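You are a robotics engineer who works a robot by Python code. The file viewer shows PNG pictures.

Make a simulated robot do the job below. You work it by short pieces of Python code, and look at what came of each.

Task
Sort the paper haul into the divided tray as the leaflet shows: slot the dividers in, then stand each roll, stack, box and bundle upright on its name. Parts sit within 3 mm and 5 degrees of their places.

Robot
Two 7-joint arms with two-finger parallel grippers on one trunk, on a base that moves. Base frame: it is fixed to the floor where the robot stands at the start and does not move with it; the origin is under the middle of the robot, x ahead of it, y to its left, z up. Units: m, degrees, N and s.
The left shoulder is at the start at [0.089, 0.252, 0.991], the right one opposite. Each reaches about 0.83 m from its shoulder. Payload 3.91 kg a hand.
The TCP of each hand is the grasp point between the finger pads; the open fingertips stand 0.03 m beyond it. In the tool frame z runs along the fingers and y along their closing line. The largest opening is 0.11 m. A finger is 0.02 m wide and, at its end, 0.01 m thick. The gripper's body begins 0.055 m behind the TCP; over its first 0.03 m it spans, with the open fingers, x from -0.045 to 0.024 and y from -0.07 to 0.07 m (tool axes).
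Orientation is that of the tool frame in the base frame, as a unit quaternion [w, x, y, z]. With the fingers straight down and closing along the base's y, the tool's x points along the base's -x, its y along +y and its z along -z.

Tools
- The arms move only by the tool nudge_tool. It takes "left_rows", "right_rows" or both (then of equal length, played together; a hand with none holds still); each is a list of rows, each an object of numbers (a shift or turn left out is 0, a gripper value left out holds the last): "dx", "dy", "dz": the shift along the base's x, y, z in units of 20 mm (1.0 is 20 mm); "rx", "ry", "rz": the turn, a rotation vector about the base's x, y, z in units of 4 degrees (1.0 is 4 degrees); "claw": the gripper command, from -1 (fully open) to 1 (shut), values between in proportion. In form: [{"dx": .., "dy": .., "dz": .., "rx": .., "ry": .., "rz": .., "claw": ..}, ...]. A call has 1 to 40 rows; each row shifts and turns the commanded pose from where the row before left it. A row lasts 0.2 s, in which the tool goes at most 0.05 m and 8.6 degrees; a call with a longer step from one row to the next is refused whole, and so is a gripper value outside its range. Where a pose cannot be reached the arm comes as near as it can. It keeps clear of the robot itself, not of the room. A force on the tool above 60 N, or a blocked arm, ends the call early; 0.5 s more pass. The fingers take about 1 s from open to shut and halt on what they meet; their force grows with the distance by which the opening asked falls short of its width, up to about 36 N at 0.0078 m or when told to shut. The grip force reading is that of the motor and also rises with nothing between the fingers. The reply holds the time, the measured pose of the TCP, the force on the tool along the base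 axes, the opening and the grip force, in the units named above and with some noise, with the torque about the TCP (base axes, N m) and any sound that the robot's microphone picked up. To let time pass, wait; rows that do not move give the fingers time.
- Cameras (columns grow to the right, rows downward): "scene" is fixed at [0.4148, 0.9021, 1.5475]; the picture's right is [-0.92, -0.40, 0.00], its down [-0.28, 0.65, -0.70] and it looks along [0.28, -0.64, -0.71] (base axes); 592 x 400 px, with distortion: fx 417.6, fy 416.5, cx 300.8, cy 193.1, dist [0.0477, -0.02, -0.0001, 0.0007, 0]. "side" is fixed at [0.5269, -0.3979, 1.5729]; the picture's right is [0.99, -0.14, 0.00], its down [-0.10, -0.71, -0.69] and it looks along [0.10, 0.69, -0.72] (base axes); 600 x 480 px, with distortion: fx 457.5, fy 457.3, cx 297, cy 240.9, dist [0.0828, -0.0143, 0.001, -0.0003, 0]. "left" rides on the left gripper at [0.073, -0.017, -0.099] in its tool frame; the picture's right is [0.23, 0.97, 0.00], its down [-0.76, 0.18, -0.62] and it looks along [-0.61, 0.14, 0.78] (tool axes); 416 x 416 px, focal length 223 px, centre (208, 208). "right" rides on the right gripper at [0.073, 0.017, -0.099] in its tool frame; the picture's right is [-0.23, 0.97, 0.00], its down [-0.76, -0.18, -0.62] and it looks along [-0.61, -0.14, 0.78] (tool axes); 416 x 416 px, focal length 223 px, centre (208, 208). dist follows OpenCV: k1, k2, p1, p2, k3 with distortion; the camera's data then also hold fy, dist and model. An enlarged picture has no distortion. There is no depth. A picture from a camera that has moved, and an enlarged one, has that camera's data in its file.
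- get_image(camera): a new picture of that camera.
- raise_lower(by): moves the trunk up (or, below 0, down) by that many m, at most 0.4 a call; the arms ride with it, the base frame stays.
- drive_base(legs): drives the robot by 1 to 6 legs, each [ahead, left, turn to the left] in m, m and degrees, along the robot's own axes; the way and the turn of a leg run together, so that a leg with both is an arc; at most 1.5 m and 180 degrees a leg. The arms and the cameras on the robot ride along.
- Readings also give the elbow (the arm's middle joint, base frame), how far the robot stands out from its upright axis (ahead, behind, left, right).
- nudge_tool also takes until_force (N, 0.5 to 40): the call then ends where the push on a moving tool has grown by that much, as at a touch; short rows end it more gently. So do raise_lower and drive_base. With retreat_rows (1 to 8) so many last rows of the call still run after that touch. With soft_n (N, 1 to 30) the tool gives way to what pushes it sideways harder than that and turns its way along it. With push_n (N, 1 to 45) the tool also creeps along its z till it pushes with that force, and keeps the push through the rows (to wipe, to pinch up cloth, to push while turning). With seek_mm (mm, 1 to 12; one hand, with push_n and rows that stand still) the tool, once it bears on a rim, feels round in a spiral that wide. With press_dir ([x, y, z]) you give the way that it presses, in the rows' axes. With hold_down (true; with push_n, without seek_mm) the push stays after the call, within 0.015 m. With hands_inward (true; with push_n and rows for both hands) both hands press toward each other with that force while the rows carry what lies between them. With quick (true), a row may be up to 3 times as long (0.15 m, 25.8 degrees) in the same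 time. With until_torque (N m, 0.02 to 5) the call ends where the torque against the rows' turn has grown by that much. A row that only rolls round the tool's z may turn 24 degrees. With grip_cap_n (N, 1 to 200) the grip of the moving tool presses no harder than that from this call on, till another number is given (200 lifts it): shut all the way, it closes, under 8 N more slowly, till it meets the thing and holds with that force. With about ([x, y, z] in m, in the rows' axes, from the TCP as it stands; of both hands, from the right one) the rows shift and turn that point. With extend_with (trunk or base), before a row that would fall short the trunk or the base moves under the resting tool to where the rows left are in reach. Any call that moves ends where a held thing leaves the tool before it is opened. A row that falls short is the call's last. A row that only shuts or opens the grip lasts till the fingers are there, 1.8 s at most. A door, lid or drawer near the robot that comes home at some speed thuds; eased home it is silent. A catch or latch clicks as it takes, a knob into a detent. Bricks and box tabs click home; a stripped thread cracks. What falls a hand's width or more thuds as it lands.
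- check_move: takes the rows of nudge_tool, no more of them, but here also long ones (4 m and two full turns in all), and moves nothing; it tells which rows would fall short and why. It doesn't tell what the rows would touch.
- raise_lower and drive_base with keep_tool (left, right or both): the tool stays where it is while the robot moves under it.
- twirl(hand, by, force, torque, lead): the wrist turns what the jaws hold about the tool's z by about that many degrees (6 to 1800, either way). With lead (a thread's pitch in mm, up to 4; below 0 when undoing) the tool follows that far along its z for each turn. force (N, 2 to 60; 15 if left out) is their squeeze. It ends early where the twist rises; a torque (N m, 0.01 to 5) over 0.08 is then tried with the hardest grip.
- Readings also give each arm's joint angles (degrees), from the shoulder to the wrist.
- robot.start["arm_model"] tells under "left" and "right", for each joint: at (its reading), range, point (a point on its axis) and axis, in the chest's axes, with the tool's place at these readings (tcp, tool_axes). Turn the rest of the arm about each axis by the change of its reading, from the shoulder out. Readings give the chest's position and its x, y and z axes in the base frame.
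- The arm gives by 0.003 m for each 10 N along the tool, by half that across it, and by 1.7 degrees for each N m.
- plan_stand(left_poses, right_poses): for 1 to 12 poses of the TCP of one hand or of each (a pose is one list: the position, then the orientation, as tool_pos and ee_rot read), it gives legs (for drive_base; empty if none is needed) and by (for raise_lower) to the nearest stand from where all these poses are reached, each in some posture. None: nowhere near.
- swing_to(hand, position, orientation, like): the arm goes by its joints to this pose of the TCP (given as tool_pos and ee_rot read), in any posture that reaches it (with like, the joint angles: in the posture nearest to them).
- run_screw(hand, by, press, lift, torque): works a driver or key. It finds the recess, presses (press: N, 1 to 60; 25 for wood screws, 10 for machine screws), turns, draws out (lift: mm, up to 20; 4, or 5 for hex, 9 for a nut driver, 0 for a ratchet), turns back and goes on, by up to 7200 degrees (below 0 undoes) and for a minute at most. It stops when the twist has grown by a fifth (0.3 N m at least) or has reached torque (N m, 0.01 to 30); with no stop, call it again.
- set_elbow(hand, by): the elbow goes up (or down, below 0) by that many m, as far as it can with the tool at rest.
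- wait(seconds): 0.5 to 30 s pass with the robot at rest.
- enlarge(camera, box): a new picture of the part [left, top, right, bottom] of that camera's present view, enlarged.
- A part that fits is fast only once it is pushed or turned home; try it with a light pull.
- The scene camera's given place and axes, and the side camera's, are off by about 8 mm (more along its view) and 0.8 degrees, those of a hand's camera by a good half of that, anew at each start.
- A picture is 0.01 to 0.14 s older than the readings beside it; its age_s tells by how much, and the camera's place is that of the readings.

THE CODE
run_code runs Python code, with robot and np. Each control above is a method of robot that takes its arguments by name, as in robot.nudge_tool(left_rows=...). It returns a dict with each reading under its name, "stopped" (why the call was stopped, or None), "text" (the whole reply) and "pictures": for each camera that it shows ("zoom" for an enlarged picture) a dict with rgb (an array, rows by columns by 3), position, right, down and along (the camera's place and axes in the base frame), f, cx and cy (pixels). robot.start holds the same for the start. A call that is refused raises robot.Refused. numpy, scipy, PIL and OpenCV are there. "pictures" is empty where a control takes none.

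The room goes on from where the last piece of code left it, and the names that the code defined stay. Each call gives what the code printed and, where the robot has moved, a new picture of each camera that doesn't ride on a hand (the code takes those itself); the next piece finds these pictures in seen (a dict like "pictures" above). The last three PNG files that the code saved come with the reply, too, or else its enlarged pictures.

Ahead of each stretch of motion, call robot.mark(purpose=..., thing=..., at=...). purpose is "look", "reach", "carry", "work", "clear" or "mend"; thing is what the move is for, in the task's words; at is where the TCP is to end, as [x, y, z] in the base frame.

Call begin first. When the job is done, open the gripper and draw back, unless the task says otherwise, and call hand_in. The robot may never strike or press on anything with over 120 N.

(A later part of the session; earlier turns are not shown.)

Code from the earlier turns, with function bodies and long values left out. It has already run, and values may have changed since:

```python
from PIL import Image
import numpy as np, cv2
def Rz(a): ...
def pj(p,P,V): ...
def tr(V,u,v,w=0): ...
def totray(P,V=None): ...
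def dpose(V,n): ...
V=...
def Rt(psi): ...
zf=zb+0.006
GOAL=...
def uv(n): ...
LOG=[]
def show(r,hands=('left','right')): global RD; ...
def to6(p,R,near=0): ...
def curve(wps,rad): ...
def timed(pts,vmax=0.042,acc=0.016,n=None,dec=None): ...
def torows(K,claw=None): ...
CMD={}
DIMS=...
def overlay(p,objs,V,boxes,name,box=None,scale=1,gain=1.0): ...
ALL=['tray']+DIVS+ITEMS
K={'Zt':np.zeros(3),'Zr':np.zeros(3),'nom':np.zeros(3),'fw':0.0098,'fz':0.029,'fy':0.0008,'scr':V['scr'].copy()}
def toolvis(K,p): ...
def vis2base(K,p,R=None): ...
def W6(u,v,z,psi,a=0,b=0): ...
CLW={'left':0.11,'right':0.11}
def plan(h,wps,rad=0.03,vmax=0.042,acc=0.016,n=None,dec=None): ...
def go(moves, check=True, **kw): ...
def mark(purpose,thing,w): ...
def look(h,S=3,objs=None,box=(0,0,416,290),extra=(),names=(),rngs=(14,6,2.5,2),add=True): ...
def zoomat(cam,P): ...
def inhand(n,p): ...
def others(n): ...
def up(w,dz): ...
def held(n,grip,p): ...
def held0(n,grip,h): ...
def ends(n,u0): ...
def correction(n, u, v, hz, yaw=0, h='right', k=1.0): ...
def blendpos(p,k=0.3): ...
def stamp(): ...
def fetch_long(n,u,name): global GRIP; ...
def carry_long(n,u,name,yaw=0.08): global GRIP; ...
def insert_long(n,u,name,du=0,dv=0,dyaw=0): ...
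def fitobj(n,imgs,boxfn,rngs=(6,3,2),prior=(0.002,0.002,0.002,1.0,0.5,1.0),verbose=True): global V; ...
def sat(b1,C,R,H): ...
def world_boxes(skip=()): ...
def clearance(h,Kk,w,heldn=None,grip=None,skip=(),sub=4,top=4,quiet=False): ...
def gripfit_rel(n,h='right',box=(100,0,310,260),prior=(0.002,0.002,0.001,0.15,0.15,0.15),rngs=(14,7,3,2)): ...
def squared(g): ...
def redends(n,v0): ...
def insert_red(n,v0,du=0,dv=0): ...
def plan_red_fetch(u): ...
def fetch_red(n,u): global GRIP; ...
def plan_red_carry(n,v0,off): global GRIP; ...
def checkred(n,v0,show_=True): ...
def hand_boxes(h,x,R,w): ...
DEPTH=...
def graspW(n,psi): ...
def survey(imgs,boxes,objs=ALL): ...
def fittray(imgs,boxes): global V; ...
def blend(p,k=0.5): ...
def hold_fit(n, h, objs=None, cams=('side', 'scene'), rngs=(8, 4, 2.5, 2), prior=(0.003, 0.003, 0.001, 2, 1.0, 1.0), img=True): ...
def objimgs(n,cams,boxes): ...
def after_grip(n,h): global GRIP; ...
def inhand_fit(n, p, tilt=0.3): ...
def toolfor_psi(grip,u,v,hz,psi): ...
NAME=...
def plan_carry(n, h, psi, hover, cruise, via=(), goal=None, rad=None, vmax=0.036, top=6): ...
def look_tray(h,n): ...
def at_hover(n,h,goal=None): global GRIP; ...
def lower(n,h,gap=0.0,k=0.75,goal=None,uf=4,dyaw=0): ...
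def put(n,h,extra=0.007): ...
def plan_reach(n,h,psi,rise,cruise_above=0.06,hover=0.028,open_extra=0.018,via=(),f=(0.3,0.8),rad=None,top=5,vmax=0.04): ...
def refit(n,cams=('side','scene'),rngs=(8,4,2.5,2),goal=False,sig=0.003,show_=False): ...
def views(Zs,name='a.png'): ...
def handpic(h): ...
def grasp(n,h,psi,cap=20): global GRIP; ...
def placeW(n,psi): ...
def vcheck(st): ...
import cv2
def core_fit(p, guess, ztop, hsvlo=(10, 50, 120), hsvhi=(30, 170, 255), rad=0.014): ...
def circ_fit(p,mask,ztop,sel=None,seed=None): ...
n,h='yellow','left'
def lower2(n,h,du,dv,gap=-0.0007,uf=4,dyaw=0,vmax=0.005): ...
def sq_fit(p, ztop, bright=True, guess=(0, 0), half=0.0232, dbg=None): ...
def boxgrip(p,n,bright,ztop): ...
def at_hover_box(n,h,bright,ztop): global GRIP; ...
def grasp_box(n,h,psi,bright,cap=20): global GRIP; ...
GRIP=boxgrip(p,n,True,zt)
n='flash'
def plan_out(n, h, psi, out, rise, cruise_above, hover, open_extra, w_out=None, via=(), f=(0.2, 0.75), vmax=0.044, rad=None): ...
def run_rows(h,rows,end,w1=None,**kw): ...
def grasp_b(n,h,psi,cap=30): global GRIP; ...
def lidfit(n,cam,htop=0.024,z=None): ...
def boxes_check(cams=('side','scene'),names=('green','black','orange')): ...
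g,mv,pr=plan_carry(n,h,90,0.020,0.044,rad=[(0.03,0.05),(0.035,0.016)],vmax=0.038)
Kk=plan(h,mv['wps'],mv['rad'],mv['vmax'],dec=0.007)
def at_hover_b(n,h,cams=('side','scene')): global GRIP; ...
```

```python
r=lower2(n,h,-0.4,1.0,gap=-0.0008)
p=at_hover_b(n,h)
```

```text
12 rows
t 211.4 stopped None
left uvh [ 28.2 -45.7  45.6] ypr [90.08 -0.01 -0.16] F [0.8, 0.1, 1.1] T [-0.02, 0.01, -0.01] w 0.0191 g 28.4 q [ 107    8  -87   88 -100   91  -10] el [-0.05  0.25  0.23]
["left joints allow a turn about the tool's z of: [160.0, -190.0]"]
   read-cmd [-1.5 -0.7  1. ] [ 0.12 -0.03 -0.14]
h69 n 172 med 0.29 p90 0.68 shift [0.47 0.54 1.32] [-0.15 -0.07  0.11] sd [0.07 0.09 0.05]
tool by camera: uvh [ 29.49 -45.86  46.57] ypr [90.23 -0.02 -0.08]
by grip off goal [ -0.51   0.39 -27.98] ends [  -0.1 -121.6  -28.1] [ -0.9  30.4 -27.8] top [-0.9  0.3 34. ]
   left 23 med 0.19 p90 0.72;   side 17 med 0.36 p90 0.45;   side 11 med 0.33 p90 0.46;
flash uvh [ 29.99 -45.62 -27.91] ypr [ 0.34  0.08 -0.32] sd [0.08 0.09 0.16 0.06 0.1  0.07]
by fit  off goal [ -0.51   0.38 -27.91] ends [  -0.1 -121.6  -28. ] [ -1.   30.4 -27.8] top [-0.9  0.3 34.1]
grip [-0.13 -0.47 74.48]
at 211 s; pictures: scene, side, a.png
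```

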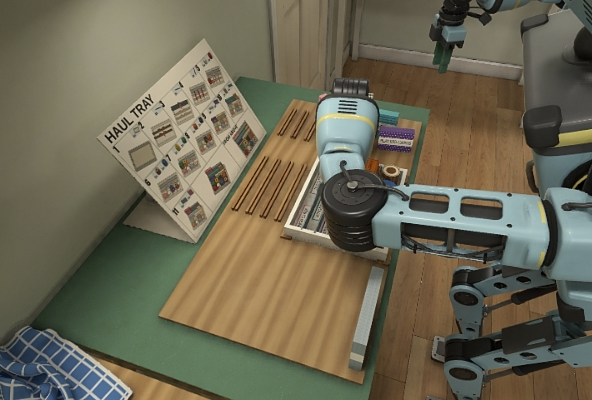

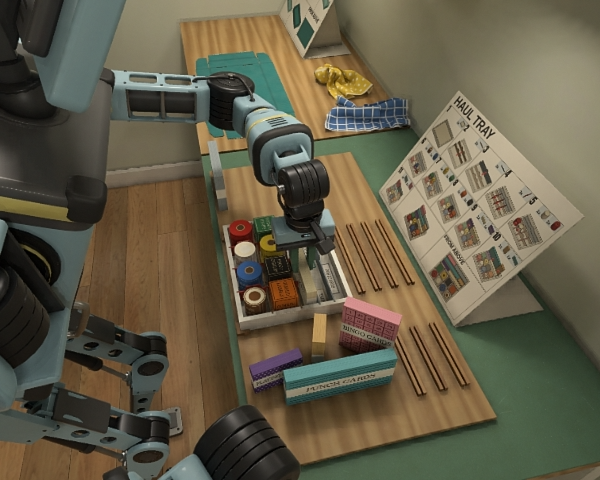

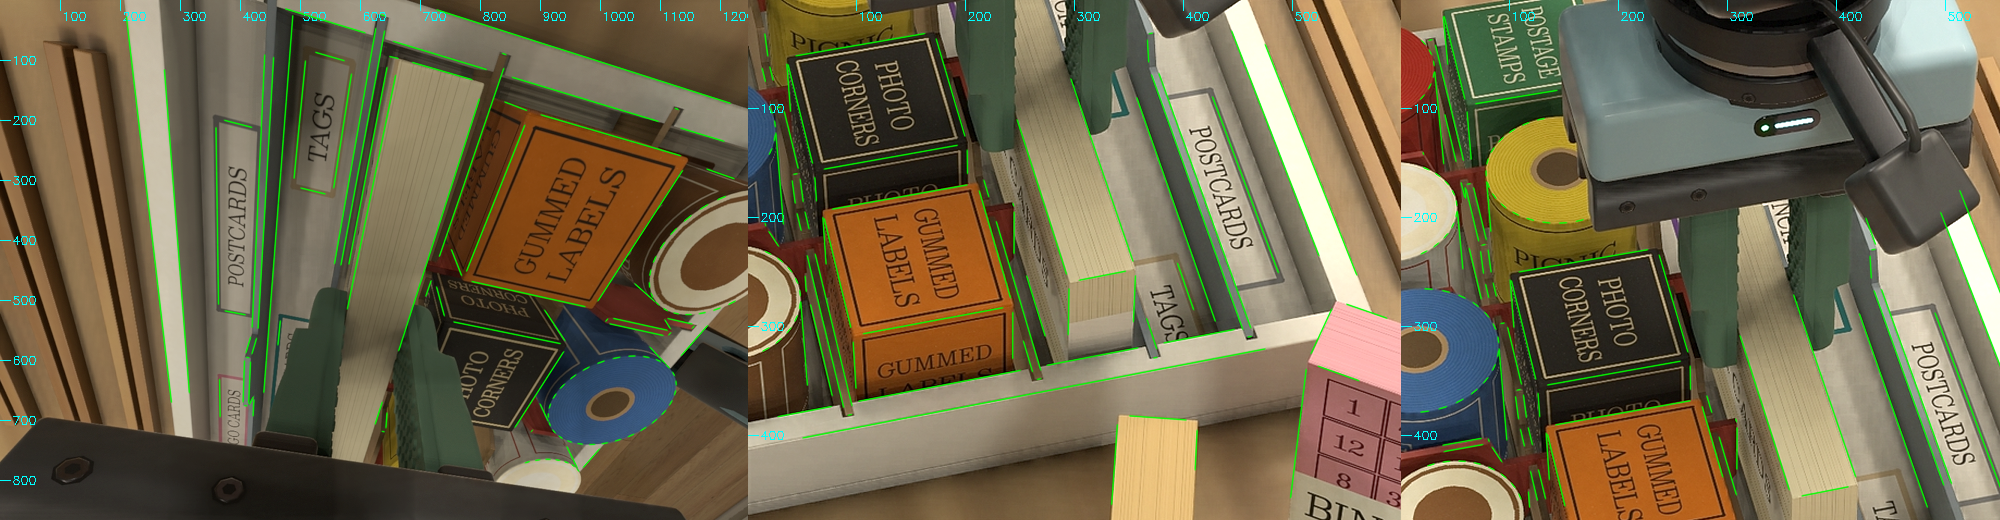

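```python
o=V[n].copy();put(n,h,extra=0.004);V[n]=np.r_[o[:2],zf,o[3],0,0]
def plan_away(h,out,wps_fn,rad,w1,f=(0.3,0.8),vmax=0.046):
    C0=CMD[h].copy();pre=[{'dz':d/20} for d in out];CMD[h]=up(C0,sum(out)/1000)
    Kk=plan(h,wps_fn(CMD[h]),rad,vmax,acc=0.02,dec=0.012);w0=CLW[h]
    pr=clearance(h,Kk,lambda t:w0+(w1-w0)*np.clip((t-f[0])/(f[1]-f[0]),0,1),top=5)
    for k in Kk: print(np.round(totray(k[:3])*1000,0),round(k[3]-V['Tyaw']),end=' ')
    CMD[h]=C0;return pre+torows(Kk,(w0,w1,*f)),Kk[-1],pr
parkL=W6(-0.115,0.515,V['T'][2]+0.140,90)
rows,end,pr=plan_away(h,(2,5,8,11),lambda c:[up(c,0.045),W6(-0.03,0.22,V['T'][2]+0.140,90),parkL],[(0.035,0.05),0.1],0.040)
assert pr[4:].min()>0.015
mark('clear',NAME[n],end)
r=run_rows(h,rows,end,0.040)
views(refit(n,goal=True,rngs=(4,2.5,2))[:3]);boxes_check(names=('black','orange'));Z=refit('play',rngs=(4,2.5,2));views(refit(n,goal=True,rngs=(2.5,2))[1:3]+Z[:1])
```

```text
t 211.9 stopped None
left uvh [ 29.4 -45.5  44.9] ypr [89.92 -0.01 -0.16] F [1.1, -1.2, 0.1] T [-0.01, 0.01, 0.05] w 0.0241 g 0.0 q [ 107    8  -87   88 -100   91  -10] el [-0.05  0.25  0.24]
["left joints allow a turn about the tool's z of: [160.0, -190.0]"]
17 rows; nearest: [(('tip', 'flash'), np.float64(7.5), 'row', np.float64(0.0)), (('tip', 'black'), np.float64(17.4), 'row', np.float64(0.0)), (('tip', 'orange'), np.float64(17.4), 'row', np.float64(0.0)), (('tip', 'b2'), np.float64(29.2), 'row', np.float64(0.0)), (('tip', 'g2'), np.float64(29.4), 'row', np.float64(0.0))]
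  min per row [7, 19, 44, 57, 61, 65, 48, 37, 37, 38, 39, 39, 39, 45, 82, 110, 124]
[ 30. -45.  71.] 90 [ 30. -45.  82.] 90 [ 27. -34. 107.] 90 [ 18.   5. 120.] 90 [  9.  48. 124.] 90 [ -1.  90. 128.] 90 [-10. 132. 131.] 90 [-20. 174. 135.] 90 [-31. 217. 137.] 90 [-42. 259. 139.] 90 [-53. 301. 139.] 90 [-65. 342. 139.] 90 [-77. 384. 139.] 90 [-89. 426. 140.] 90 [-100.  464.  140.] 90 [-108.  491.  140.] 90 [-113.  508.  140.] 90 [-115.  515.  140.] 90 21 rows
t 216.7 stopped None
left uvh [-113.4  515.5  140.4] ypr [89.76  0.01  0.32] F [-0.8, -0.4, 0.1] T [-0.01, -0.02, -0.01] w 0.0401 g 0.1 q [108 101 -76 116 -86  95 -75] el [-0.42  0.57  0.3 ]
["left joints allow a turn about the tool's z of: [90.0, -240.0]"]
   read-cmd [1.4 0.4 0.9] [-0.21 -0.01  0.35]
flash: ['side', 'side', 'scene', 'scene'] edges 128/129 med 0.25 p80 0.36 moved [-0.1 -0.1 -0.2] OFF GOAL [-0.7  0.3] yaw 0.2
black [array([-1.46,  0.  , -0.35, 41.8 , 42.25]), array([-1.54, -0.16, -0.39, 41.79, 42.26])]
orange [array([-0.2 , -0.53, -0.06, 41.8 , 42.25]), array([-0.28, -0.8 , -0.09, 41.81, 42.21])]
play: ['side', 'scene'] edges 51/53 med 0.33 p80 0.57 moved [-0.  -0.1  0.2]
flash: ['side', 'side', 'scene', 'scene'] edges 128/129 med 0.26 p80 0.39 moved [ 0. -0. -0.] OFF GOAL [-0.6  0.3] yaw 0.2
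at 217 s; pictures: scene, side, a.png
```

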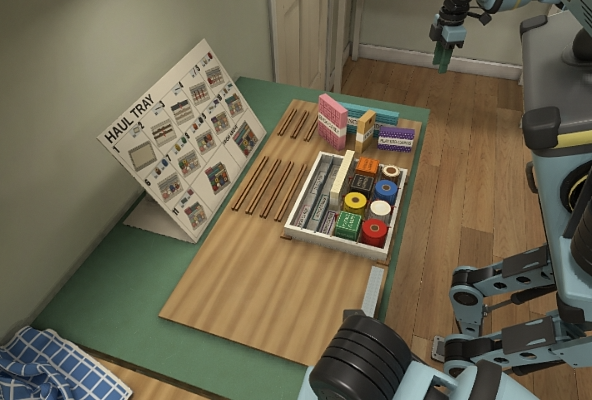

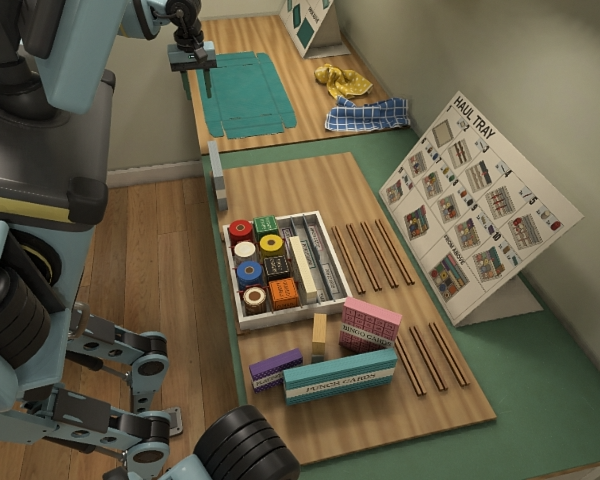

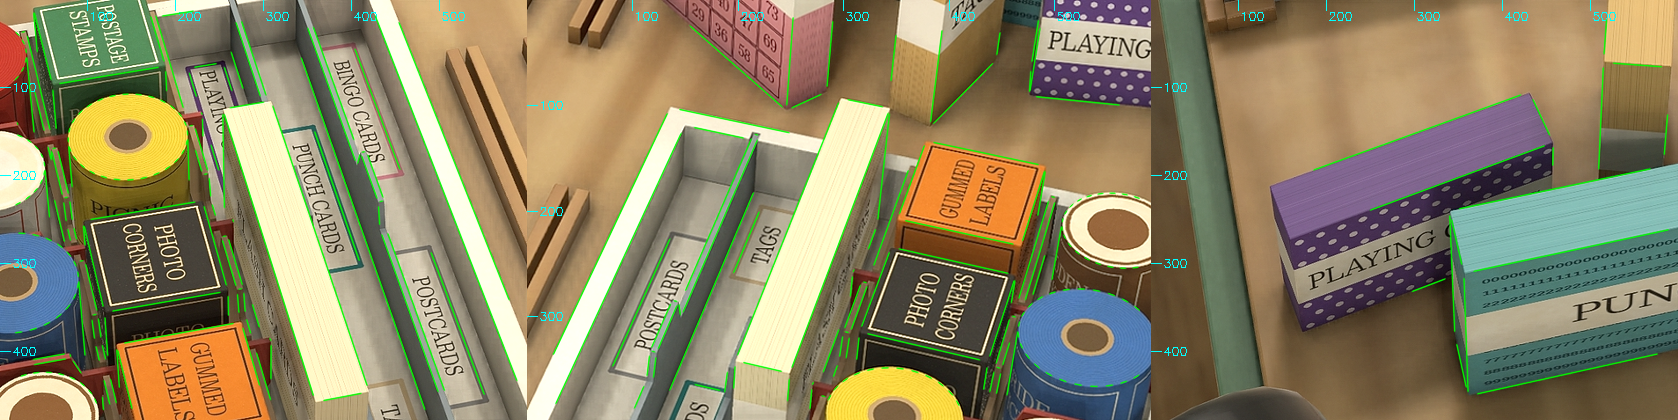

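```python
print(p['shot'],np.round(lidfit('black',None,z=p)[0],2),np.round(lidfit('orange',None,z=p)[0],2))
Image.fromarray(np.clip(lidfit('black',None,z=p)[1]*1.8,0,255).astype(np.uint8)).save('a.png')
for l in LOG[-4:]: print(l['t'],np.round(totray(l['left_tool_pos'])*1000,1),l['left_joint angles'],l['chest position'] if 'chest position' in l else None)
```

```text
h69 [ 0.4  -0.21 -0.25 41.99 42.17] [-0.2 -0.5  0.  41.8 42.2]
208.7 [ 29.3 -46.7  94.6] [110.8, 7.2, -84.0, 87.9, -96.0, 95.1, -9.6] [0.1813, 0.2039, 1.147]
211.4 [ 28.2 -45.7  45.6] [106.7, 7.6, -87.2, 87.5, -99.9, 91.1, -10.1] [0.1812, 0.2039, 1.147]
211.9 [ 29.4 -45.5  44.9] [106.6, 7.6, -87.3, 87.5, -100.0, 91.0, -10.4] [0.1813, 0.2039, 1.147]
216.7 [-113.4  515.5  140.4] [108.2, 101.0, -75.6, 116.2, -85.6, 94.6, -74.7] [0.1818, 0.2025, 1.1447]
at 217 s; pictures: a.png
```

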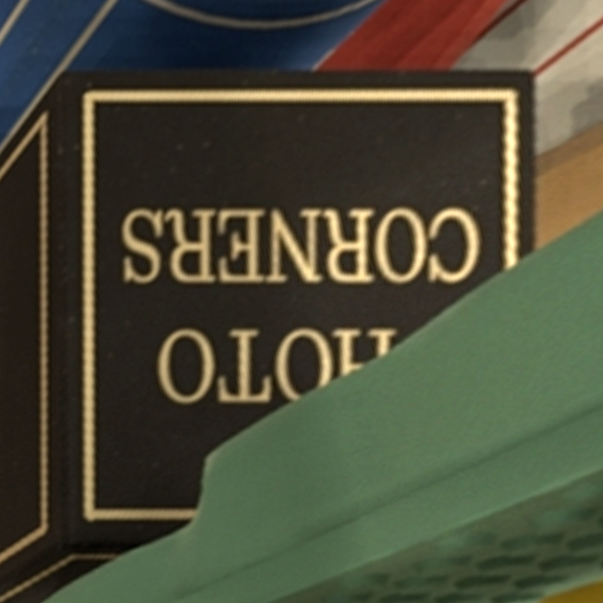

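```python
n,h='play','right';DEPTH[n]=0.0095
refit('punch',rngs=(3,2));refit('tags',rngs=(3,2));refit('bingo',rngs=(3,2))
psi=V[n][3]-V['Tyaw']+90;print(psi,uv(n))
OFF={}
_graspW=graspW
def graspW(n,psi):
    u,v=uv(n);s=OFF.get(n,0.0);a=np.radians(psi);return W6(u-s*np.cos(a),v-s*np.sin(a),V[n][2]+DIMS[n][2]-DEPTH[n]+K['fz'],psi)
for s in(0,0.004,0.008):
    for w in(0.030,0.034):
        OFF[n]=s;g=graspW(n,psi);print(s,w,end=' ');clearance(h,timed(curve([up(g,0.03),g],0.01)),w,top=4)
```

```text
punch: ['side', 'side', 'scene', 'scene'] edges 121/122 med 0.26 p80 0.63 moved [0.1 0.1 0. ]
tags: ['side', 'scene'] edges 56/56 med 0.18 p80 0.41 moved [0.  0.1 0.1]
bingo: ['side', 'scene'] edges 97/99 med 0.44 p80 0.68 moved [-0.  -0.  -0.1]
9.226502484600573 [-0.064  -0.2456]
0 0.03 3 rows; nearest: [(('finger', 'punch'), np.float64(-0.7), 'row', np.float64(3.0)), (('tip', 'punch'), np.float64(4.4), 'row', np.float64(3.0)), (('tip', 'play'), np.float64(5.0), 'row', np.float64(1.5)), (('finger', 'play'), np.float64(19.4), 'row', np.float64(3.0))]
  min per row [4, 4, -1]
0 0.034 3 rows; nearest: [(('finger', 'punch'), np.float64(-0.7), 'row', np.float64(3.0)), (('tip', 'punch'), np.float64(2.4), 'row', np.float64(3.0)), (('tip', 'play'), np.float64(7.0), 'row', np.float64(1.5)), (('finger', 'play'), np.float64(19.4), 'row', np.float64(3.0))]
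  min per row [2, 2, -1]
0.004 0.03 3 rows; nearest: [(('finger', 'punch'), np.float64(-0.7), 'row', np.float64(3.0)), (('tip', 'punch'), np.float64(4.4), 'row', np.float64(3.0)), (('tip', 'play'), np.float64(5.0), 'row', np.float64(1.5)), (('finger', 'play'), np.float64(19.4), 'row', np.float64(3.0))]
  min per row [4, 4, -1]
0.004 0.034 3 rows; nearest: [(('finger', 'punch'), np.float64(-0.7), 'row', np.float64(3.0)), (('tip', 'punch'), np.float64(2.4), 'row', np.float64(3.0)), (('tip', 'play'), np.float64(7.0), 'row', np.float64(1.5)), (('finger', 'play'), np.float64(19.4), 'row', np.float64(3.0))]
  min per row [2, 2, -1]
0.008 0.03 3 rows; nearest: [(('finger', 'punch'), np.float64(-0.7), 'row', np.float64(3.0)), (('tip', 'punch'), np.float64(4.4), 'row', np.float64(3.0)), (('tip', 'play'), np.float64(5.0), 'row', np.float64(1.5)), (('finger', 'play'), np.float64(19.4), 'row', np.float64(3.0))]
  min per row [4, 4, -1]
0.008 0.034 3 rows; nearest: [(('finger', 'punch'), np.float64(-0.7), 'row', np.float64(3.0)), (('tip', 'punch'), np.float64(2.4), 'row', np.float64(3.0)), (('tip', 'play'), np.float64(7.0), 'row', np.float64(1.5)), (('finger', 'play'), np.float64(19.4), 'row', np.float64(3.0))]
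  min per row [2, 2, -1]
at 217 s; pictures: 1443_zoom.png, 1444_zoom.png, 1445_zoom.png
```

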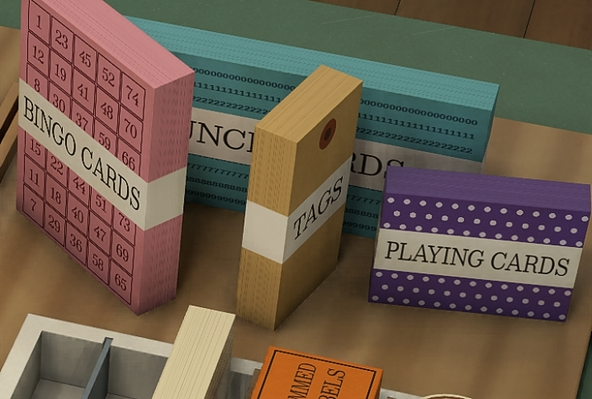

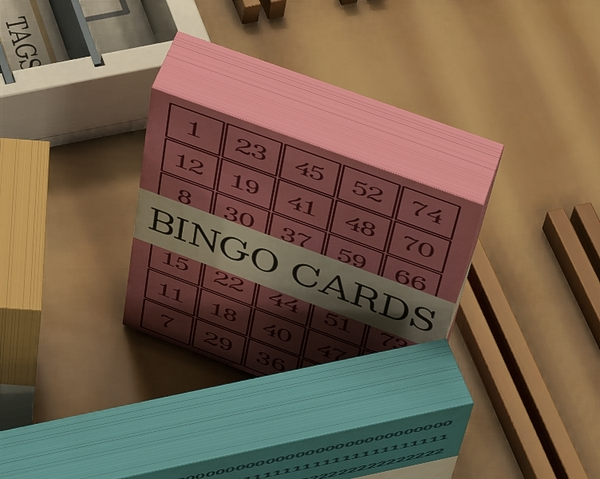

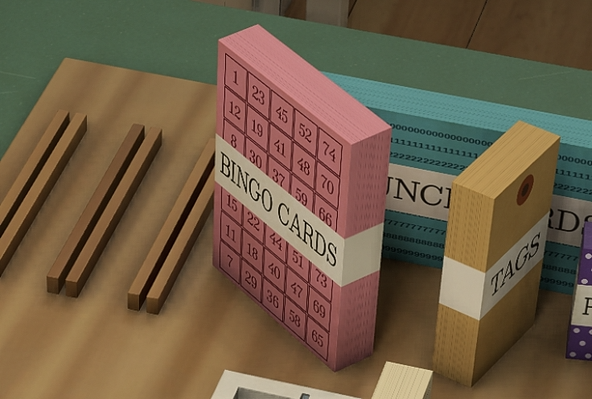

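```python
OFF[n]=0.0;DEPTH[n]=0.0085
g=graspW(n,psi);wps=[up(g,0.066),up(g,0.032)];rad=[(0.06,0.026)]
Kk=plan(h,wps,rad,vmax=0.04,dec=0.008)
pr=clearance(h,Kk,lambda t:0.038-0.010*np.clip((t-0.1)/0.5,0,1),top=5)
clearance(h,timed(curve([up(g,0.032),g],0.01)),0.028,top=4)
for k in Kk: print(np.round(totray(k[:3])*1000,0),round(k[3]-V['Tyaw']),end=' ')
assert pr.min()>0.004
mark('reach',NAME[n],g)
r=go({h:dict(wps=wps,rad=rad,vmax=0.04,dec=0.008,claw=(0.028,0.1,0.6))})
Z=refit(n,cams=('scene',),rngs=(4,2.5,2))
p=look(h,objs=['play','tags','tray','nickel'],rngs=(8,4,2.5,2))
x,R=vis2base(K,*toolvis(K,p));print('cam-cmd',np.round((to6(x,R,CMD[h][3])-CMD[h])*[1000,1000,1000,1,1,1],2))
B=p['bx'](V);Image.fromarray(np.hstack([overlay(p,ALL,V,B,None,scale=0.6)[:520]]+[overlay(z,ALL,V,B,None,scale=520/z['rgb'].shape[0]+0.003,gain=1.3)[:520] for z in Z[:1]])).save('a.png')
```

```text
11 rows; nearest: [(('tip', 'punch'), np.float64(5.4), 'row', np.float64(11.0)), (('tip', 'play'), np.float64(22.4), 'row', np.float64(11.0)), (('finger', 'punch'), np.float64(32.3), 'row', np.float64(11.0))]
  min per row [125, 121, 95, 65, 40, 36, 35, 30, 18, 7, 5]
4 rows; nearest: [(('finger', 'punch'), np.float64(0.3), 'row', np.float64(4.0)), (('tip', 'play'), np.float64(4.0), 'row', np.float64(2.2)), (('tip', 'punch'), np.float64(5.4), 'row', np.float64(4.0)), (('finger', 'play'), np.float64(20.4), 'row', np.float64(4.0))]
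  min per row [5, 4, 4, 0]
[-130. -490.  114.] 25 [-128. -482.  114.] 24 [-122. -460.  114.] 23 [-113. -426.  114.] 21 [-103. -389.  114.] 18 [ -93. -353.  114.] 16 [ -84. -316.  114.] 14 [ -75. -285.  114.] 12 [ -68. -260.  108.] 10 [ -65. -247.   97.] 9 [ -64. -245.   85.] 9 [ -64. -245.   81.] 9 11 rows
t 219.4 stopped None
right uvh [ -63.5 -244.4   81.3] ypr [9.5  0.26 0.2 ] F [-0.3, 0.2, 0.9] T [0.01, 0.02, -0.02] w 0.0287 g 0.1 q [116  57 -93 131  88 -88  64] el [-0.18 -0.53  0.29]
["right joints allow a turn about the tool's z of: [100.0, -230.0]"]
   read-cmd [0.7 1.1 0.7] [0.31 0.23 0.18]
play: ['scene'] edges 34/36 med 0.30 p80 0.42 moved [ 0.  -0.1 -0. ]
h70 n 63 med 0.45 p90 0.95 shift [ 0.34 -1.67  0.77] [0.26 0.2  0.09] sd [0.22 0.21 0.16]
tool by camera: uvh [ -63.81 -245.3    82.59] ypr [9.64 0.39 0.19]
cam-cmd [0.15 0.29 1.15 0.41 0.39 0.19]
at 219 s; pictures: scene, side, a.png
```

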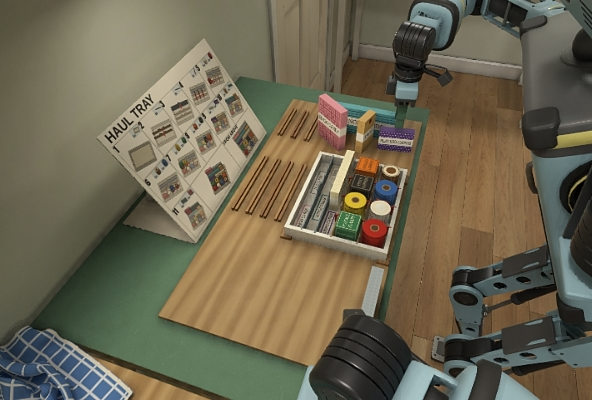

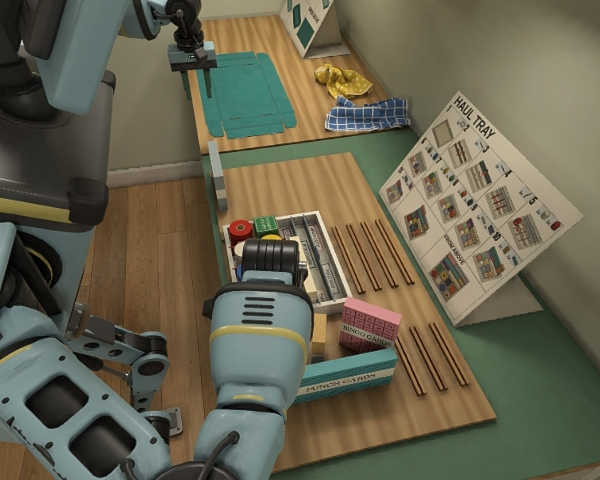

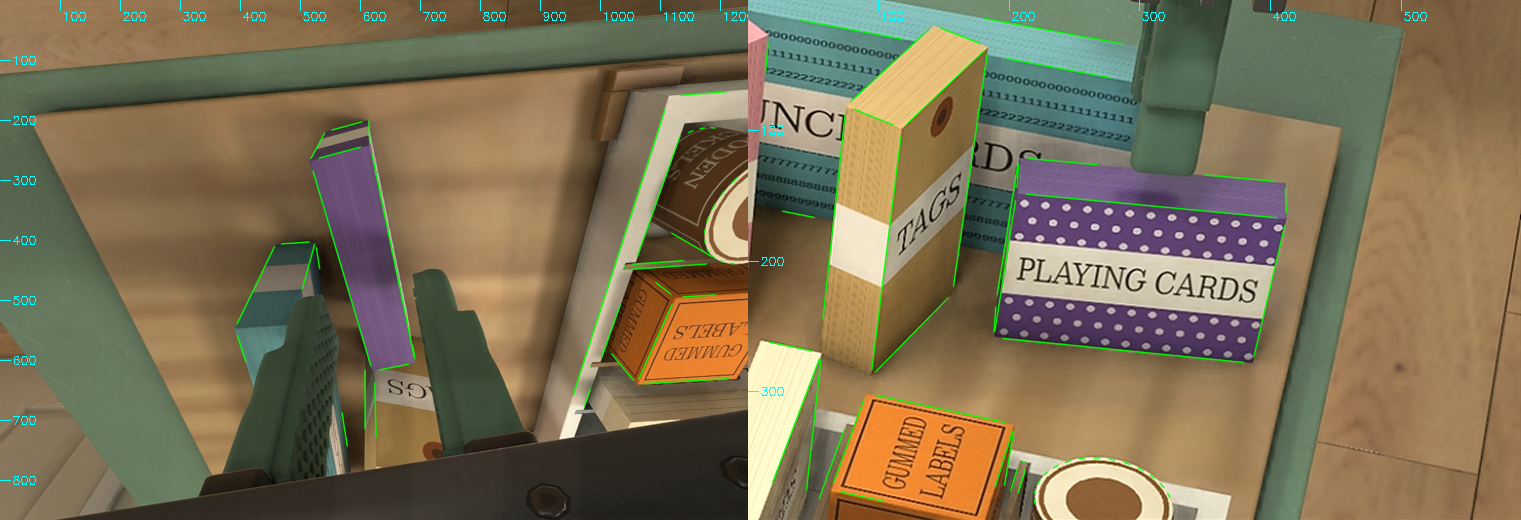

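```python
CMD[h]=CMD[h]+np.array([0,0,0.0005,0.2,0.1,0.05])
p=grasp_b(n,h,psi)
refit('punch',cams=('scene',),rngs=(4,2.5,2))
```

```text
6 rows
t 221.3 stopped None
right uvh [ -64.5 -244.9   47.6] ypr [9.03 0.14 0.21] F [-0.6, -0.6, -0.1] T [0.01, 0.01, 0.02] w 0.0194 g 19.7 q [112  57 -95 130  82 -85  65] el [-0.18 -0.53  0.27]
["right joints allow a turn about the tool's z of: [110.0, -230.0]"]
   read-cmd [-0.2  0.6 -1. ] [-0.16  0.11  0.19]
   right 20 med 0.42 p90 1.08;
play uvh [ -63.66 -245.43  -34.89] ypr [-80.6   -0.07  -1.07] sd [0.15 0.17 0.55 0.14 0.14 0.14]
grip [-0.43 -1.05 82.67] [89.68 -0.05 -1.16]
punch: ['scene', 'scene'] edges 36/36 med 0.15 p80 0.20 moved [ 0.  -0.1 -0.1]
at 221 s; pictures: scene, side, a.png
```

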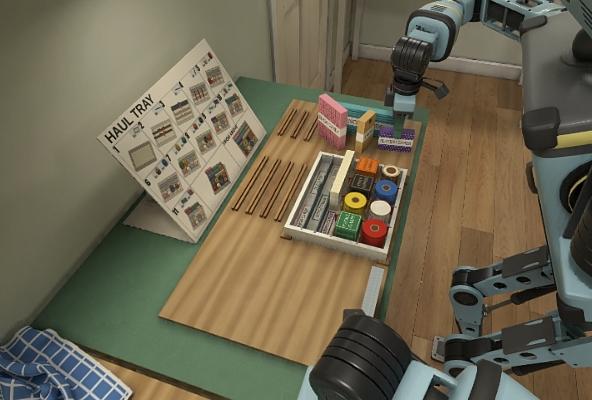

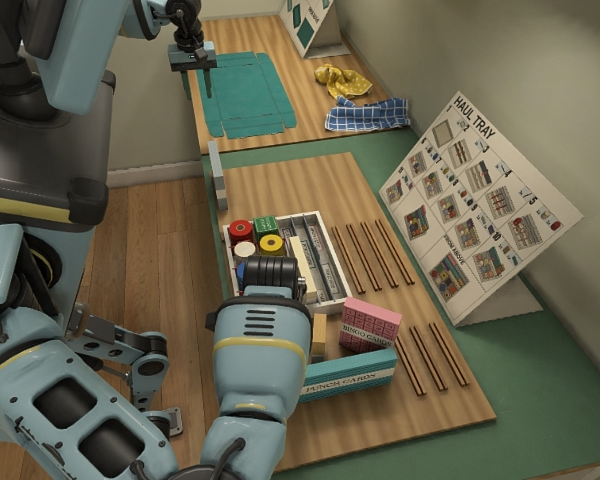

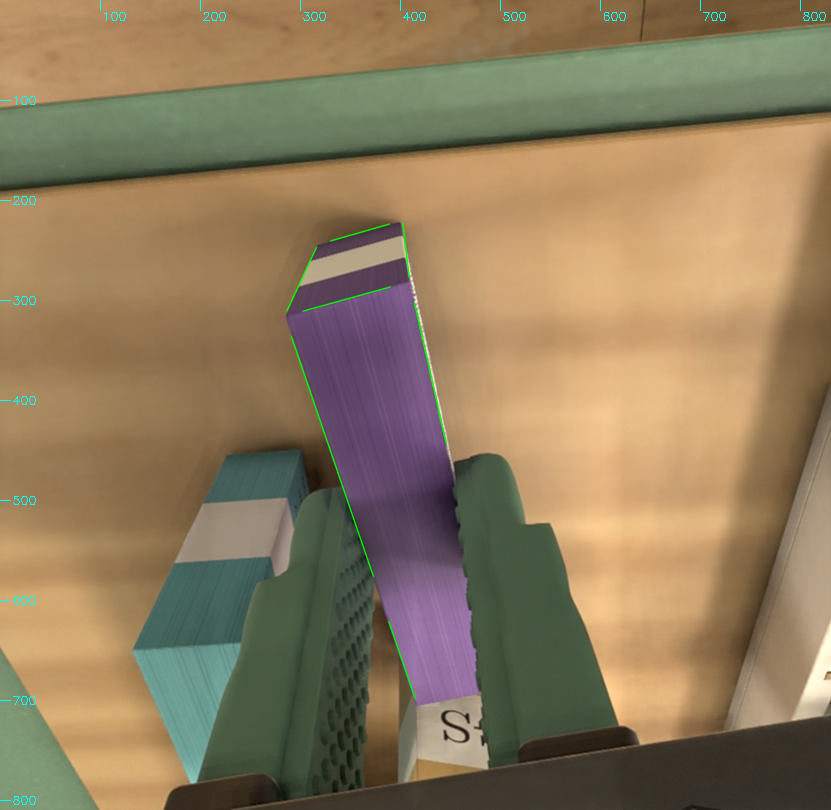

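```python
GRIP=(np.array([-0.0004,-0.0003,0.0827]),Rt(psi+V['Tyaw']).T@Rz(V['Tyaw']+psi-90))
g,mv,pr=plan_carry(n,h,90,0.038,0.050,rad=[(0.016,0.035),(0.03,0.009)],vmax=0.036,goal=(GOAL[n][0],GOAL[n][1]+0.0002))
Kk=plan(h,mv['wps'],mv['rad'],mv['vmax'],dec=0.007)
for k in Kk: print(np.round(totray(k[:3])*1000,0),round(k[3]-V['Tyaw']),end=' ')
print();clearance(h,timed(curve([g,up(g,-0.066)],0.01)),RD[h+'_width'],n,GRIP,top=8)
```

```text
18 rows; nearest: [(('play', 'flash'), np.float64(4.1), 'row', np.float64(18.0)), (('finger', 'punch'), np.float64(4.2), 'row', np.float64(0.0)), (('tip', 'punch'), np.float64(9.6), 'row', np.float64(0.0)), (('play', 'tags'), np.float64(14.9), 'row', np.float64(3.2)), (('play', 'yellow'), np.float64(16.0), 'row', np.float64(17.2)), (('play', 'green'), np.float64(16.3), 'row', np.float64(17.8))]
  min per row [4, 10, 10, 15, 17, 19, 16, 16, 16, 16, 16, 16, 16, 16, 16, 14, 9, 4]
[ -64. -246.   49.] 9 [ -64. -246.   58.] 9 [ -64. -246.   83.] 9 [ -64. -245.  118.] 9 [ -57. -221.  132.] 15 [ -50. -195.  132.] 22 [ -42. -169.  132.] 28 [ -34. -143.  132.] 35 [ -27. -117.  132.] 41 [-19. -91. 132.] 48 [-11. -64. 132.] 55 [ -4. -38. 132.] 61 [  4. -12. 132.] 68 [ 12.  14. 132.] 74 [ 18.  37. 132.] 80 [ 24.  56. 132.] 85 [ 28.  69. 130.] 88 [ 30.  77. 125.] 90 [ 30.  77. 120.] 90 
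5 rows; nearest: [(('play', 'tray'), np.float64(2.8), 'row', np.float64(2.5)), (('play', 'flash'), np.float64(2.9), 'row', np.float64(5.0)), (('play', 'g1'), np.float64(3.0), 'row', np.float64(5.0)), (('play', 'r3'), np.float64(3.2), 'row', np.float64(2.8)), (('tip', 'green'), np.float64(5.8), 'row', np.float64(4.0)), (('play', 'b2'), np.float64(9.9), 'row', np.float64(1.5)), (('play', 'yellow'), np.float64(16.1), 'row', np.float64(0.0)), (('play', 'green'), np.float64(16.3), 'row', np.float64(0.0))]
  min per row [3, 3, 3, 3, 3]
at 221 s; pictures: none, as the robot has not moved
```

```python
g,mv,pr=plan_carry(n,h,90,0.041,0.053,rad=[(0.016,0.035),(0.03,0.009)],vmax=0.036,goal=(GOAL[n][0],GOAL[n][1]+0.0002))
mark('carry',NAME[n],placeW(n,90))
r=go({h:mv})
p=at_hover_b(n,h)
```

```text
18 rows; nearest: [(('finger', 'punch'), np.float64(4.2), 'row', np.float64(0.0)), (('play', 'flash'), np.float64(7.1), 'row', np.float64(18.0)), (('tip', 'punch'), np.float64(9.6), 'row', np.float64(0.0)), (('play', 'tags'), np.float64(14.8), 'row', np.float64(3.2)), (('play', 'yellow'), np.float64(16.1), 'row', np.float64(18.0)), (('play', 'green'), np.float64(17.0), 'row', np.float64(18.0))]
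  min per row [4, 10, 10, 15, 16, 19, 19, 19, 19, 19, 19, 19, 19, 19, 19, 17, 12, 7]
19 rows
t 225.3 stopped None
right uvh [ 28.9  78.9 123.3] ypr [89.92  0.08  0.08] F [-0.4, -0.3, 0.1] T [-0.02, 0.04, 0.01] w 0.0192 g 28.1 q [119  -3 -88  77  92 -92 -10] el [-0.05 -0.22  0.3 ]
["right joints allow a turn about the tool's z of: [180.0, -160.0]"]
   read-cmd [-1.3  1.5  0.3] [-0.04  0.06  0.1 ]
h72 n 212 med 0.33 p90 0.99 shift [0.51 0.44 0.92] [ 0.01  0.01 -0.03] sd [0.1  0.15 0.05]
tool by camera: uvh [ 29.77  78.13 124.06] ypr [89.82  0.1  -0.08]
by grip off goal [-0.57  1.15 41.36] ends [-0.7 34.1 41.3] [ -0.4 123.1  41.4] top [ -0.5   1.1 104.4]
   right 18 med 0.36 p90 1.81;   scene 24 med 0.23 p90 0.65;
play uvh [31.14 78.52 41.43] ypr [-0.62 -0.1  -1.56] sd [0.07 0.13 0.16 0.06 0.12 0.08]
by fit  off goal [ 0.64  1.02 41.43] ends [ 0.2 34.  41.5] [  1.1 123.   41.3] top [ -1.1   1.2 104.4]
grip [-0.28 -1.51 82.63]
at 225 s; pictures: scene, side, a.png
```

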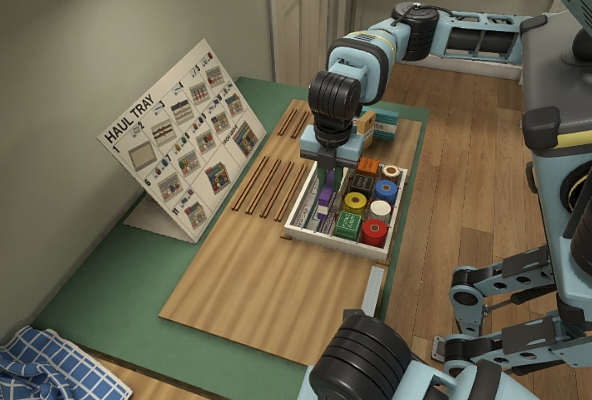

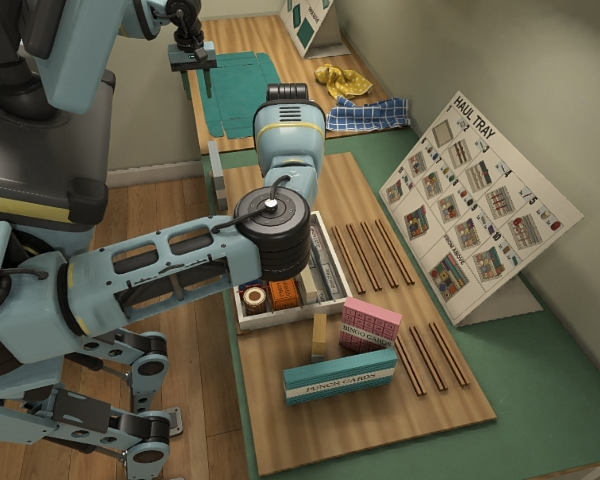

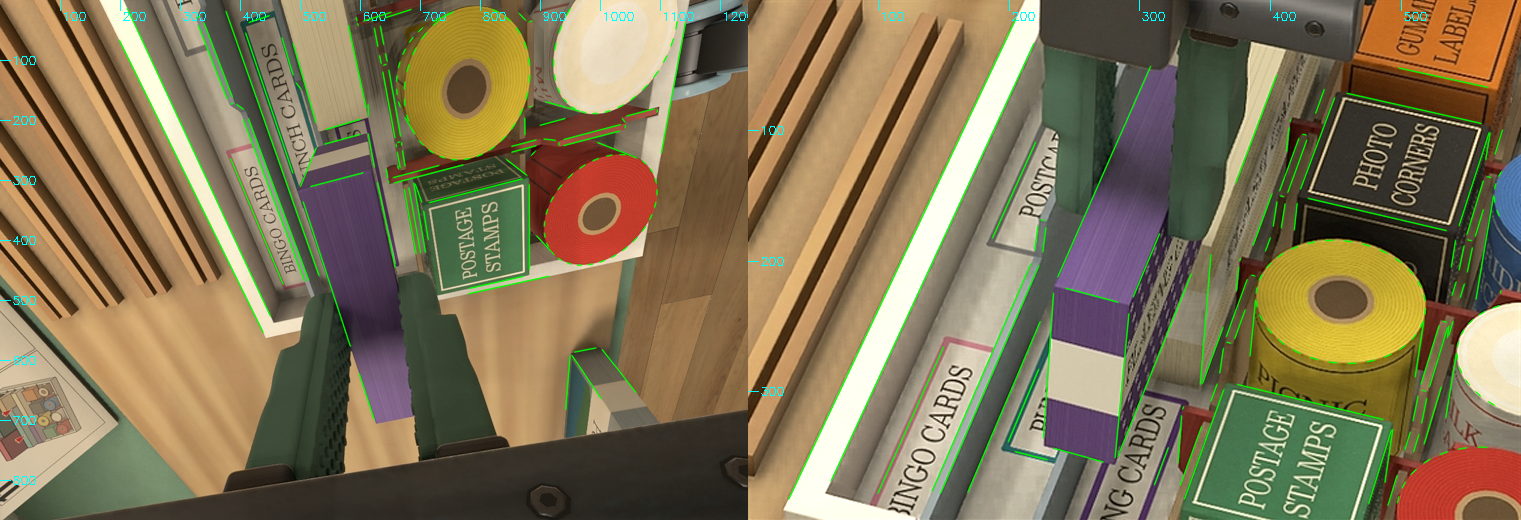

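```python
r=lower2(n,h,-0.5,-0.2,gap=-0.0012)
p=at_hover_b(n,h)
```

```text
16 rows
t 229.2 stopped stopped in row 16 (right hand): the force on the tool changed by as much as was asked; the commanded pose now lies on the row's line, as far along as the tool got
right uvh [28.8 76.7 54.2] ypr [89.76  0.25  0.07] F [0.8, 0.3, 0.3] T [-0.06, 0.02, -0.02] w 0.0192 g 28.2 q [113  -3 -93  76  87 -86 -10] el [-0.05 -0.22  0.26]
["right joints allow a turn about the tool's z of: [180.0, -160.0]", "stopped in row 16 (right hand): the force on the tool changed by as much as was asked; the commanded pose now lies on the row's line, as far along as the tool got"]
   read-cmd [-0.7 -0.5  1.9] [-0.21  0.22  0.1 ]
h73 n 155 med 0.33 p90 1.0 shift [-1.07  0.8   0.95] [-0.02 -0.04 -0.02] sd [0.05 0.08 0.04]
tool by camera: uvh [28.71 77.78 55.31] ypr [89.78  0.16 -0.04]
by grip off goal [ -0.51   0.61 -27.32] ends [ -1.   33.6 -27.2] [  0.  122.6 -27.4] top [-2.2  0.8 35.7]
   right 9 med 0.21 p90 1.49;   scene 16 med 0.55 p90 0.89;
play uvh [ 31.18  77.38 -27.19] ypr [-0.3  -0.52 -2.39] sd [0.13 0.6  0.25 0.1  0.44 0.13]
by fit  off goal [  0.68  -0.12 -27.19] ends [  0.4  32.9 -26.8] [  0.9 121.9 -27.6] top [-2.   0.5 35.7]
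grip [ 0.45 -2.7  82.5 ]
at 229 s; pictures: scene, side, a.png
```

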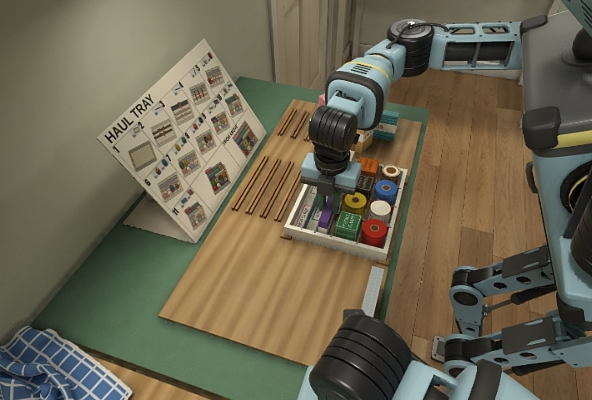

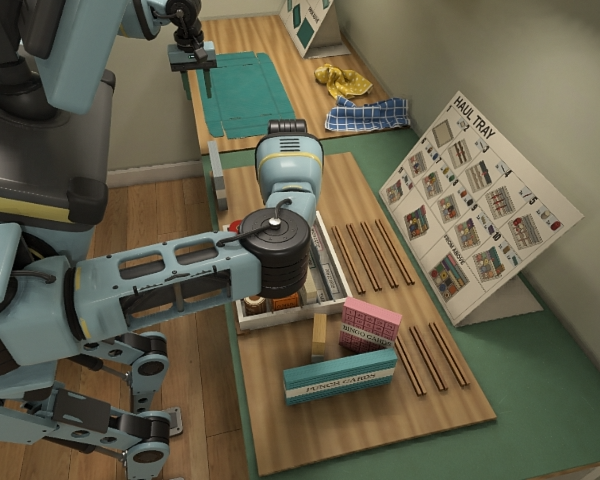

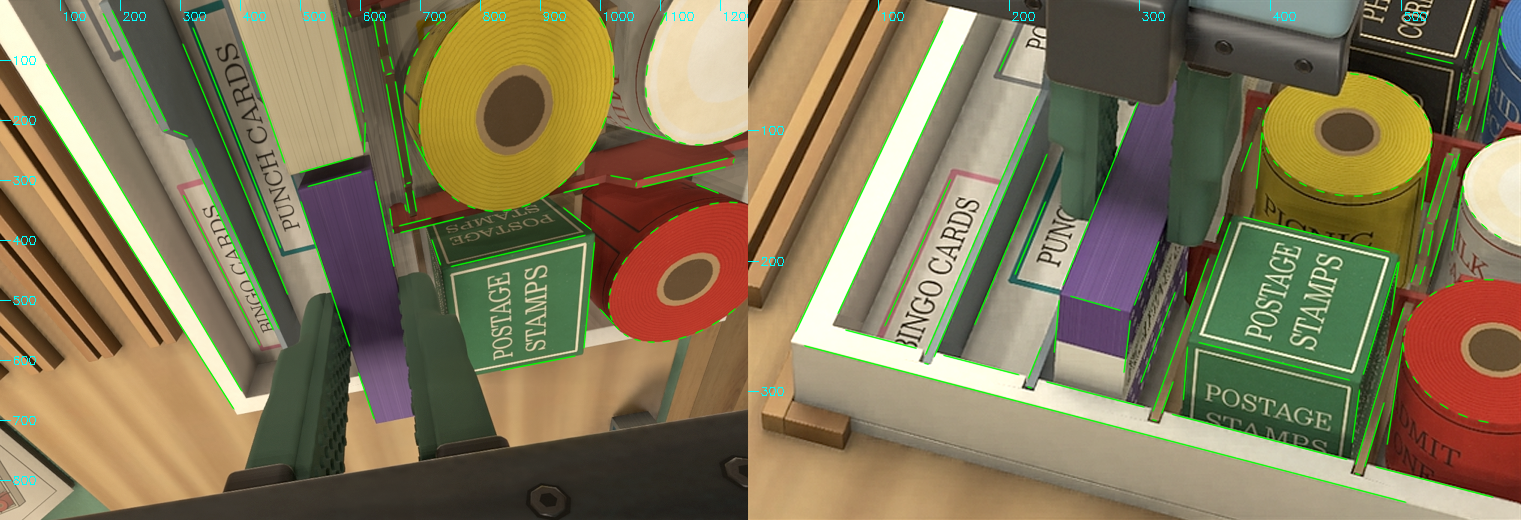

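```python
put(n,h,extra=0.012);V[n]=np.r_[tr(V,0.0305,0.0778,-0.028),V['Tyaw']-0.3,0,0]
prev=n;n='tags';DEPTH[n]=0.020
psi=V[n][3]-V['Tyaw']+90;print(psi,uv(n))
g,rows,end,w1=plan_out(n,h,psi,(4,9),0.055,0.058,0.032,0.018,rad=[(0.04,0.05),(0.05,0.02)],vmax=0.042)
```

```text
t 229.7 stopped None
right uvh [28.8 79.3 54.4] ypr [89.76  0.25  0.23] F [-0.2, 0.1, -0.2] T [-0.03, -0.01, -0.04] w 0.0322 g 0.1 q [113  -3 -93  76  87 -86 -10] el [-0.05 -0.22  0.27]
["right joints allow a turn about the tool's z of: [180.0, -160.0]"]
72.05655454041236 [ 0.0158 -0.2249]
12 rows; nearest: [(('tip', 'play'), np.float64(4.4), 'row', np.float64(0.0)), (('tip', 'tags'), np.float64(10.9), 'row', np.float64(12.0)), (('tip', 'bingo'), np.float64(12.8), 'row', np.float64(9.5)), (('tip', 'green'), np.float64(14.0), 'row', np.float64(0.0)), (('tip', 'yellow'), np.float64(17.3), 'row', np.float64(0.0))]
  min per row [4, 15, 44, 60, 63, 65, 42, 24, 15, 13, 16, 11]
  descent: 4 rows; nearest: [(('tip', 'tags'), np.float64(9.0), 'row', np.float64(0.5)), (('finger', 'tags'), np.float64(9.0), 'row', np.float64(4.0)), (('finger', 'bingo'), np.float64(23.3), 'row', np.float64(4.0)), (('tip', 'bingo'), np.float64(25.4), 'row', np.float64(4.0))]
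  min per row [9, 9, 9, 9]
[29. 77. 67.] 90 [29. 77. 79.] 90 [ 28.  69. 108.] 89 [ 27.  31. 124.] 87 [ 25. -10. 126.] 85 [ 23. -52. 129.] 82 [ 21. -93. 131.] 80 [  19. -135.  133.] 77 [  18. -172.  134.] 75 [  17. -200.  134.] 73 [  16. -220.  128.] 72 [  16. -225.  116.] 72 [  16. -225.  111.] 72
at 230 s; pictures: scene, side
```

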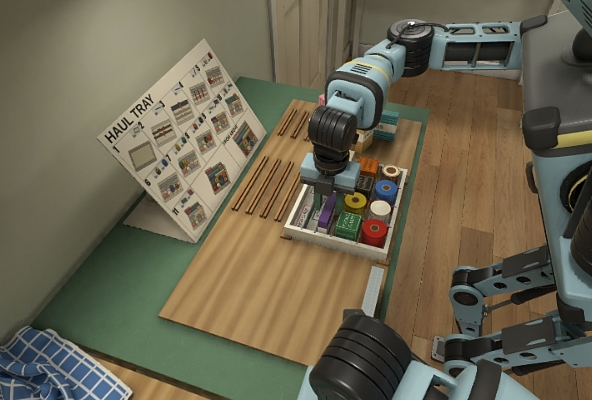

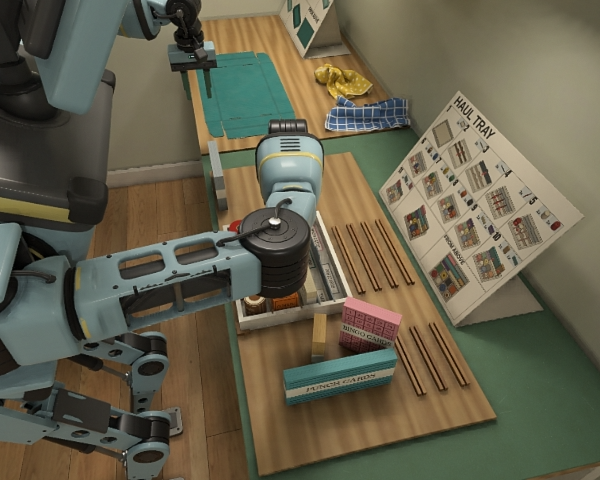

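```python
mark('reach',NAME[n],g)
r=run_rows(h,rows,end,w1)
Z=refit(prev,goal=True,cams=('scene',),rngs=(5,3,2))[:1]+refit(n,cams=('scene',),rngs=(4,2.5,2))[:1]
refit('flash',goal=True,cams=('scene',),rngs=(3,2));boxes_check(cams=('scene',))
p=look(h,objs=['tags','bingo','tray','flash'],rngs=(8,4,2.5,2))
x,R=vis2base(K,*toolvis(K,p));print('cam-cmd',np.round((to6(x,R,CMD[h][3])-CMD[h])*[1000,1000,1000,1,1,1],2))
B=p['bx'](V);Image.fromarray(np.hstack([overlay(p,ALL,V,B,None,scale=0.6)[:520]]+[overlay(z,ALL,V,B,None,scale=520/z['rgb'].shape[0]+0.003,gain=1.3)[:520] for z in Z])[:,:2000]).save('a.png')
```

```text
14 rows
t 233.0 stopped None
right uvh [  16.7 -224.4  111. ] ypr [72.23 -0.21 -0.27] F [0.1, 0.3, -0.1] T [0.01, -0.01, 0.0] w 0.0392 g 0.0 q [116  48 -87 114  90 -92  -6] el [-0.14 -0.49  0.29]
["right joints allow a turn about the tool's z of: [170.0, -160.0]"]
   read-cmd [ 1.1  0.4 -0. ] [ 0.2  -0.24 -0.25]
play: ['scene'] edges 23/28 med 0.33 p80 0.57 moved [-0.4  0.2  0. ] OFF GOAL [-0.4  0.5] yaw -0.3
tags: ['scene'] edges 31/32 med 0.21 p80 0.31 moved [-0. -0. -0.]
flash: ['scene', 'scene'] edges 55/56 med 0.24 p80 0.35 moved [-0.   0.1 -0. ] OFF GOAL [-0.7  0.4] yaw 0.2
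green [array([-0.39, -0.9 ,  0.12, 41.76, 42.21])]
black [array([-1.53, -0.16, -0.4 , 41.78, 42.26])]
orange [array([-0.28, -0.8 , -0.09, 41.81, 42.21])]
h74 n 89 med 0.4 p90 0.72 shift [-0.1  -0.13  1.83] [-0.03  0.04 -0.09] sd [0.08 0.1  0.07]
tool by camera: uvh [  16.03 -224.16  111.64] ypr [72.21 -0.21 -0.22]
cam-cmd [ 0.15  0.69 -0.23  0.15 -0.21 -0.22]
at 233 s; pictures: scene, side, a.png
```

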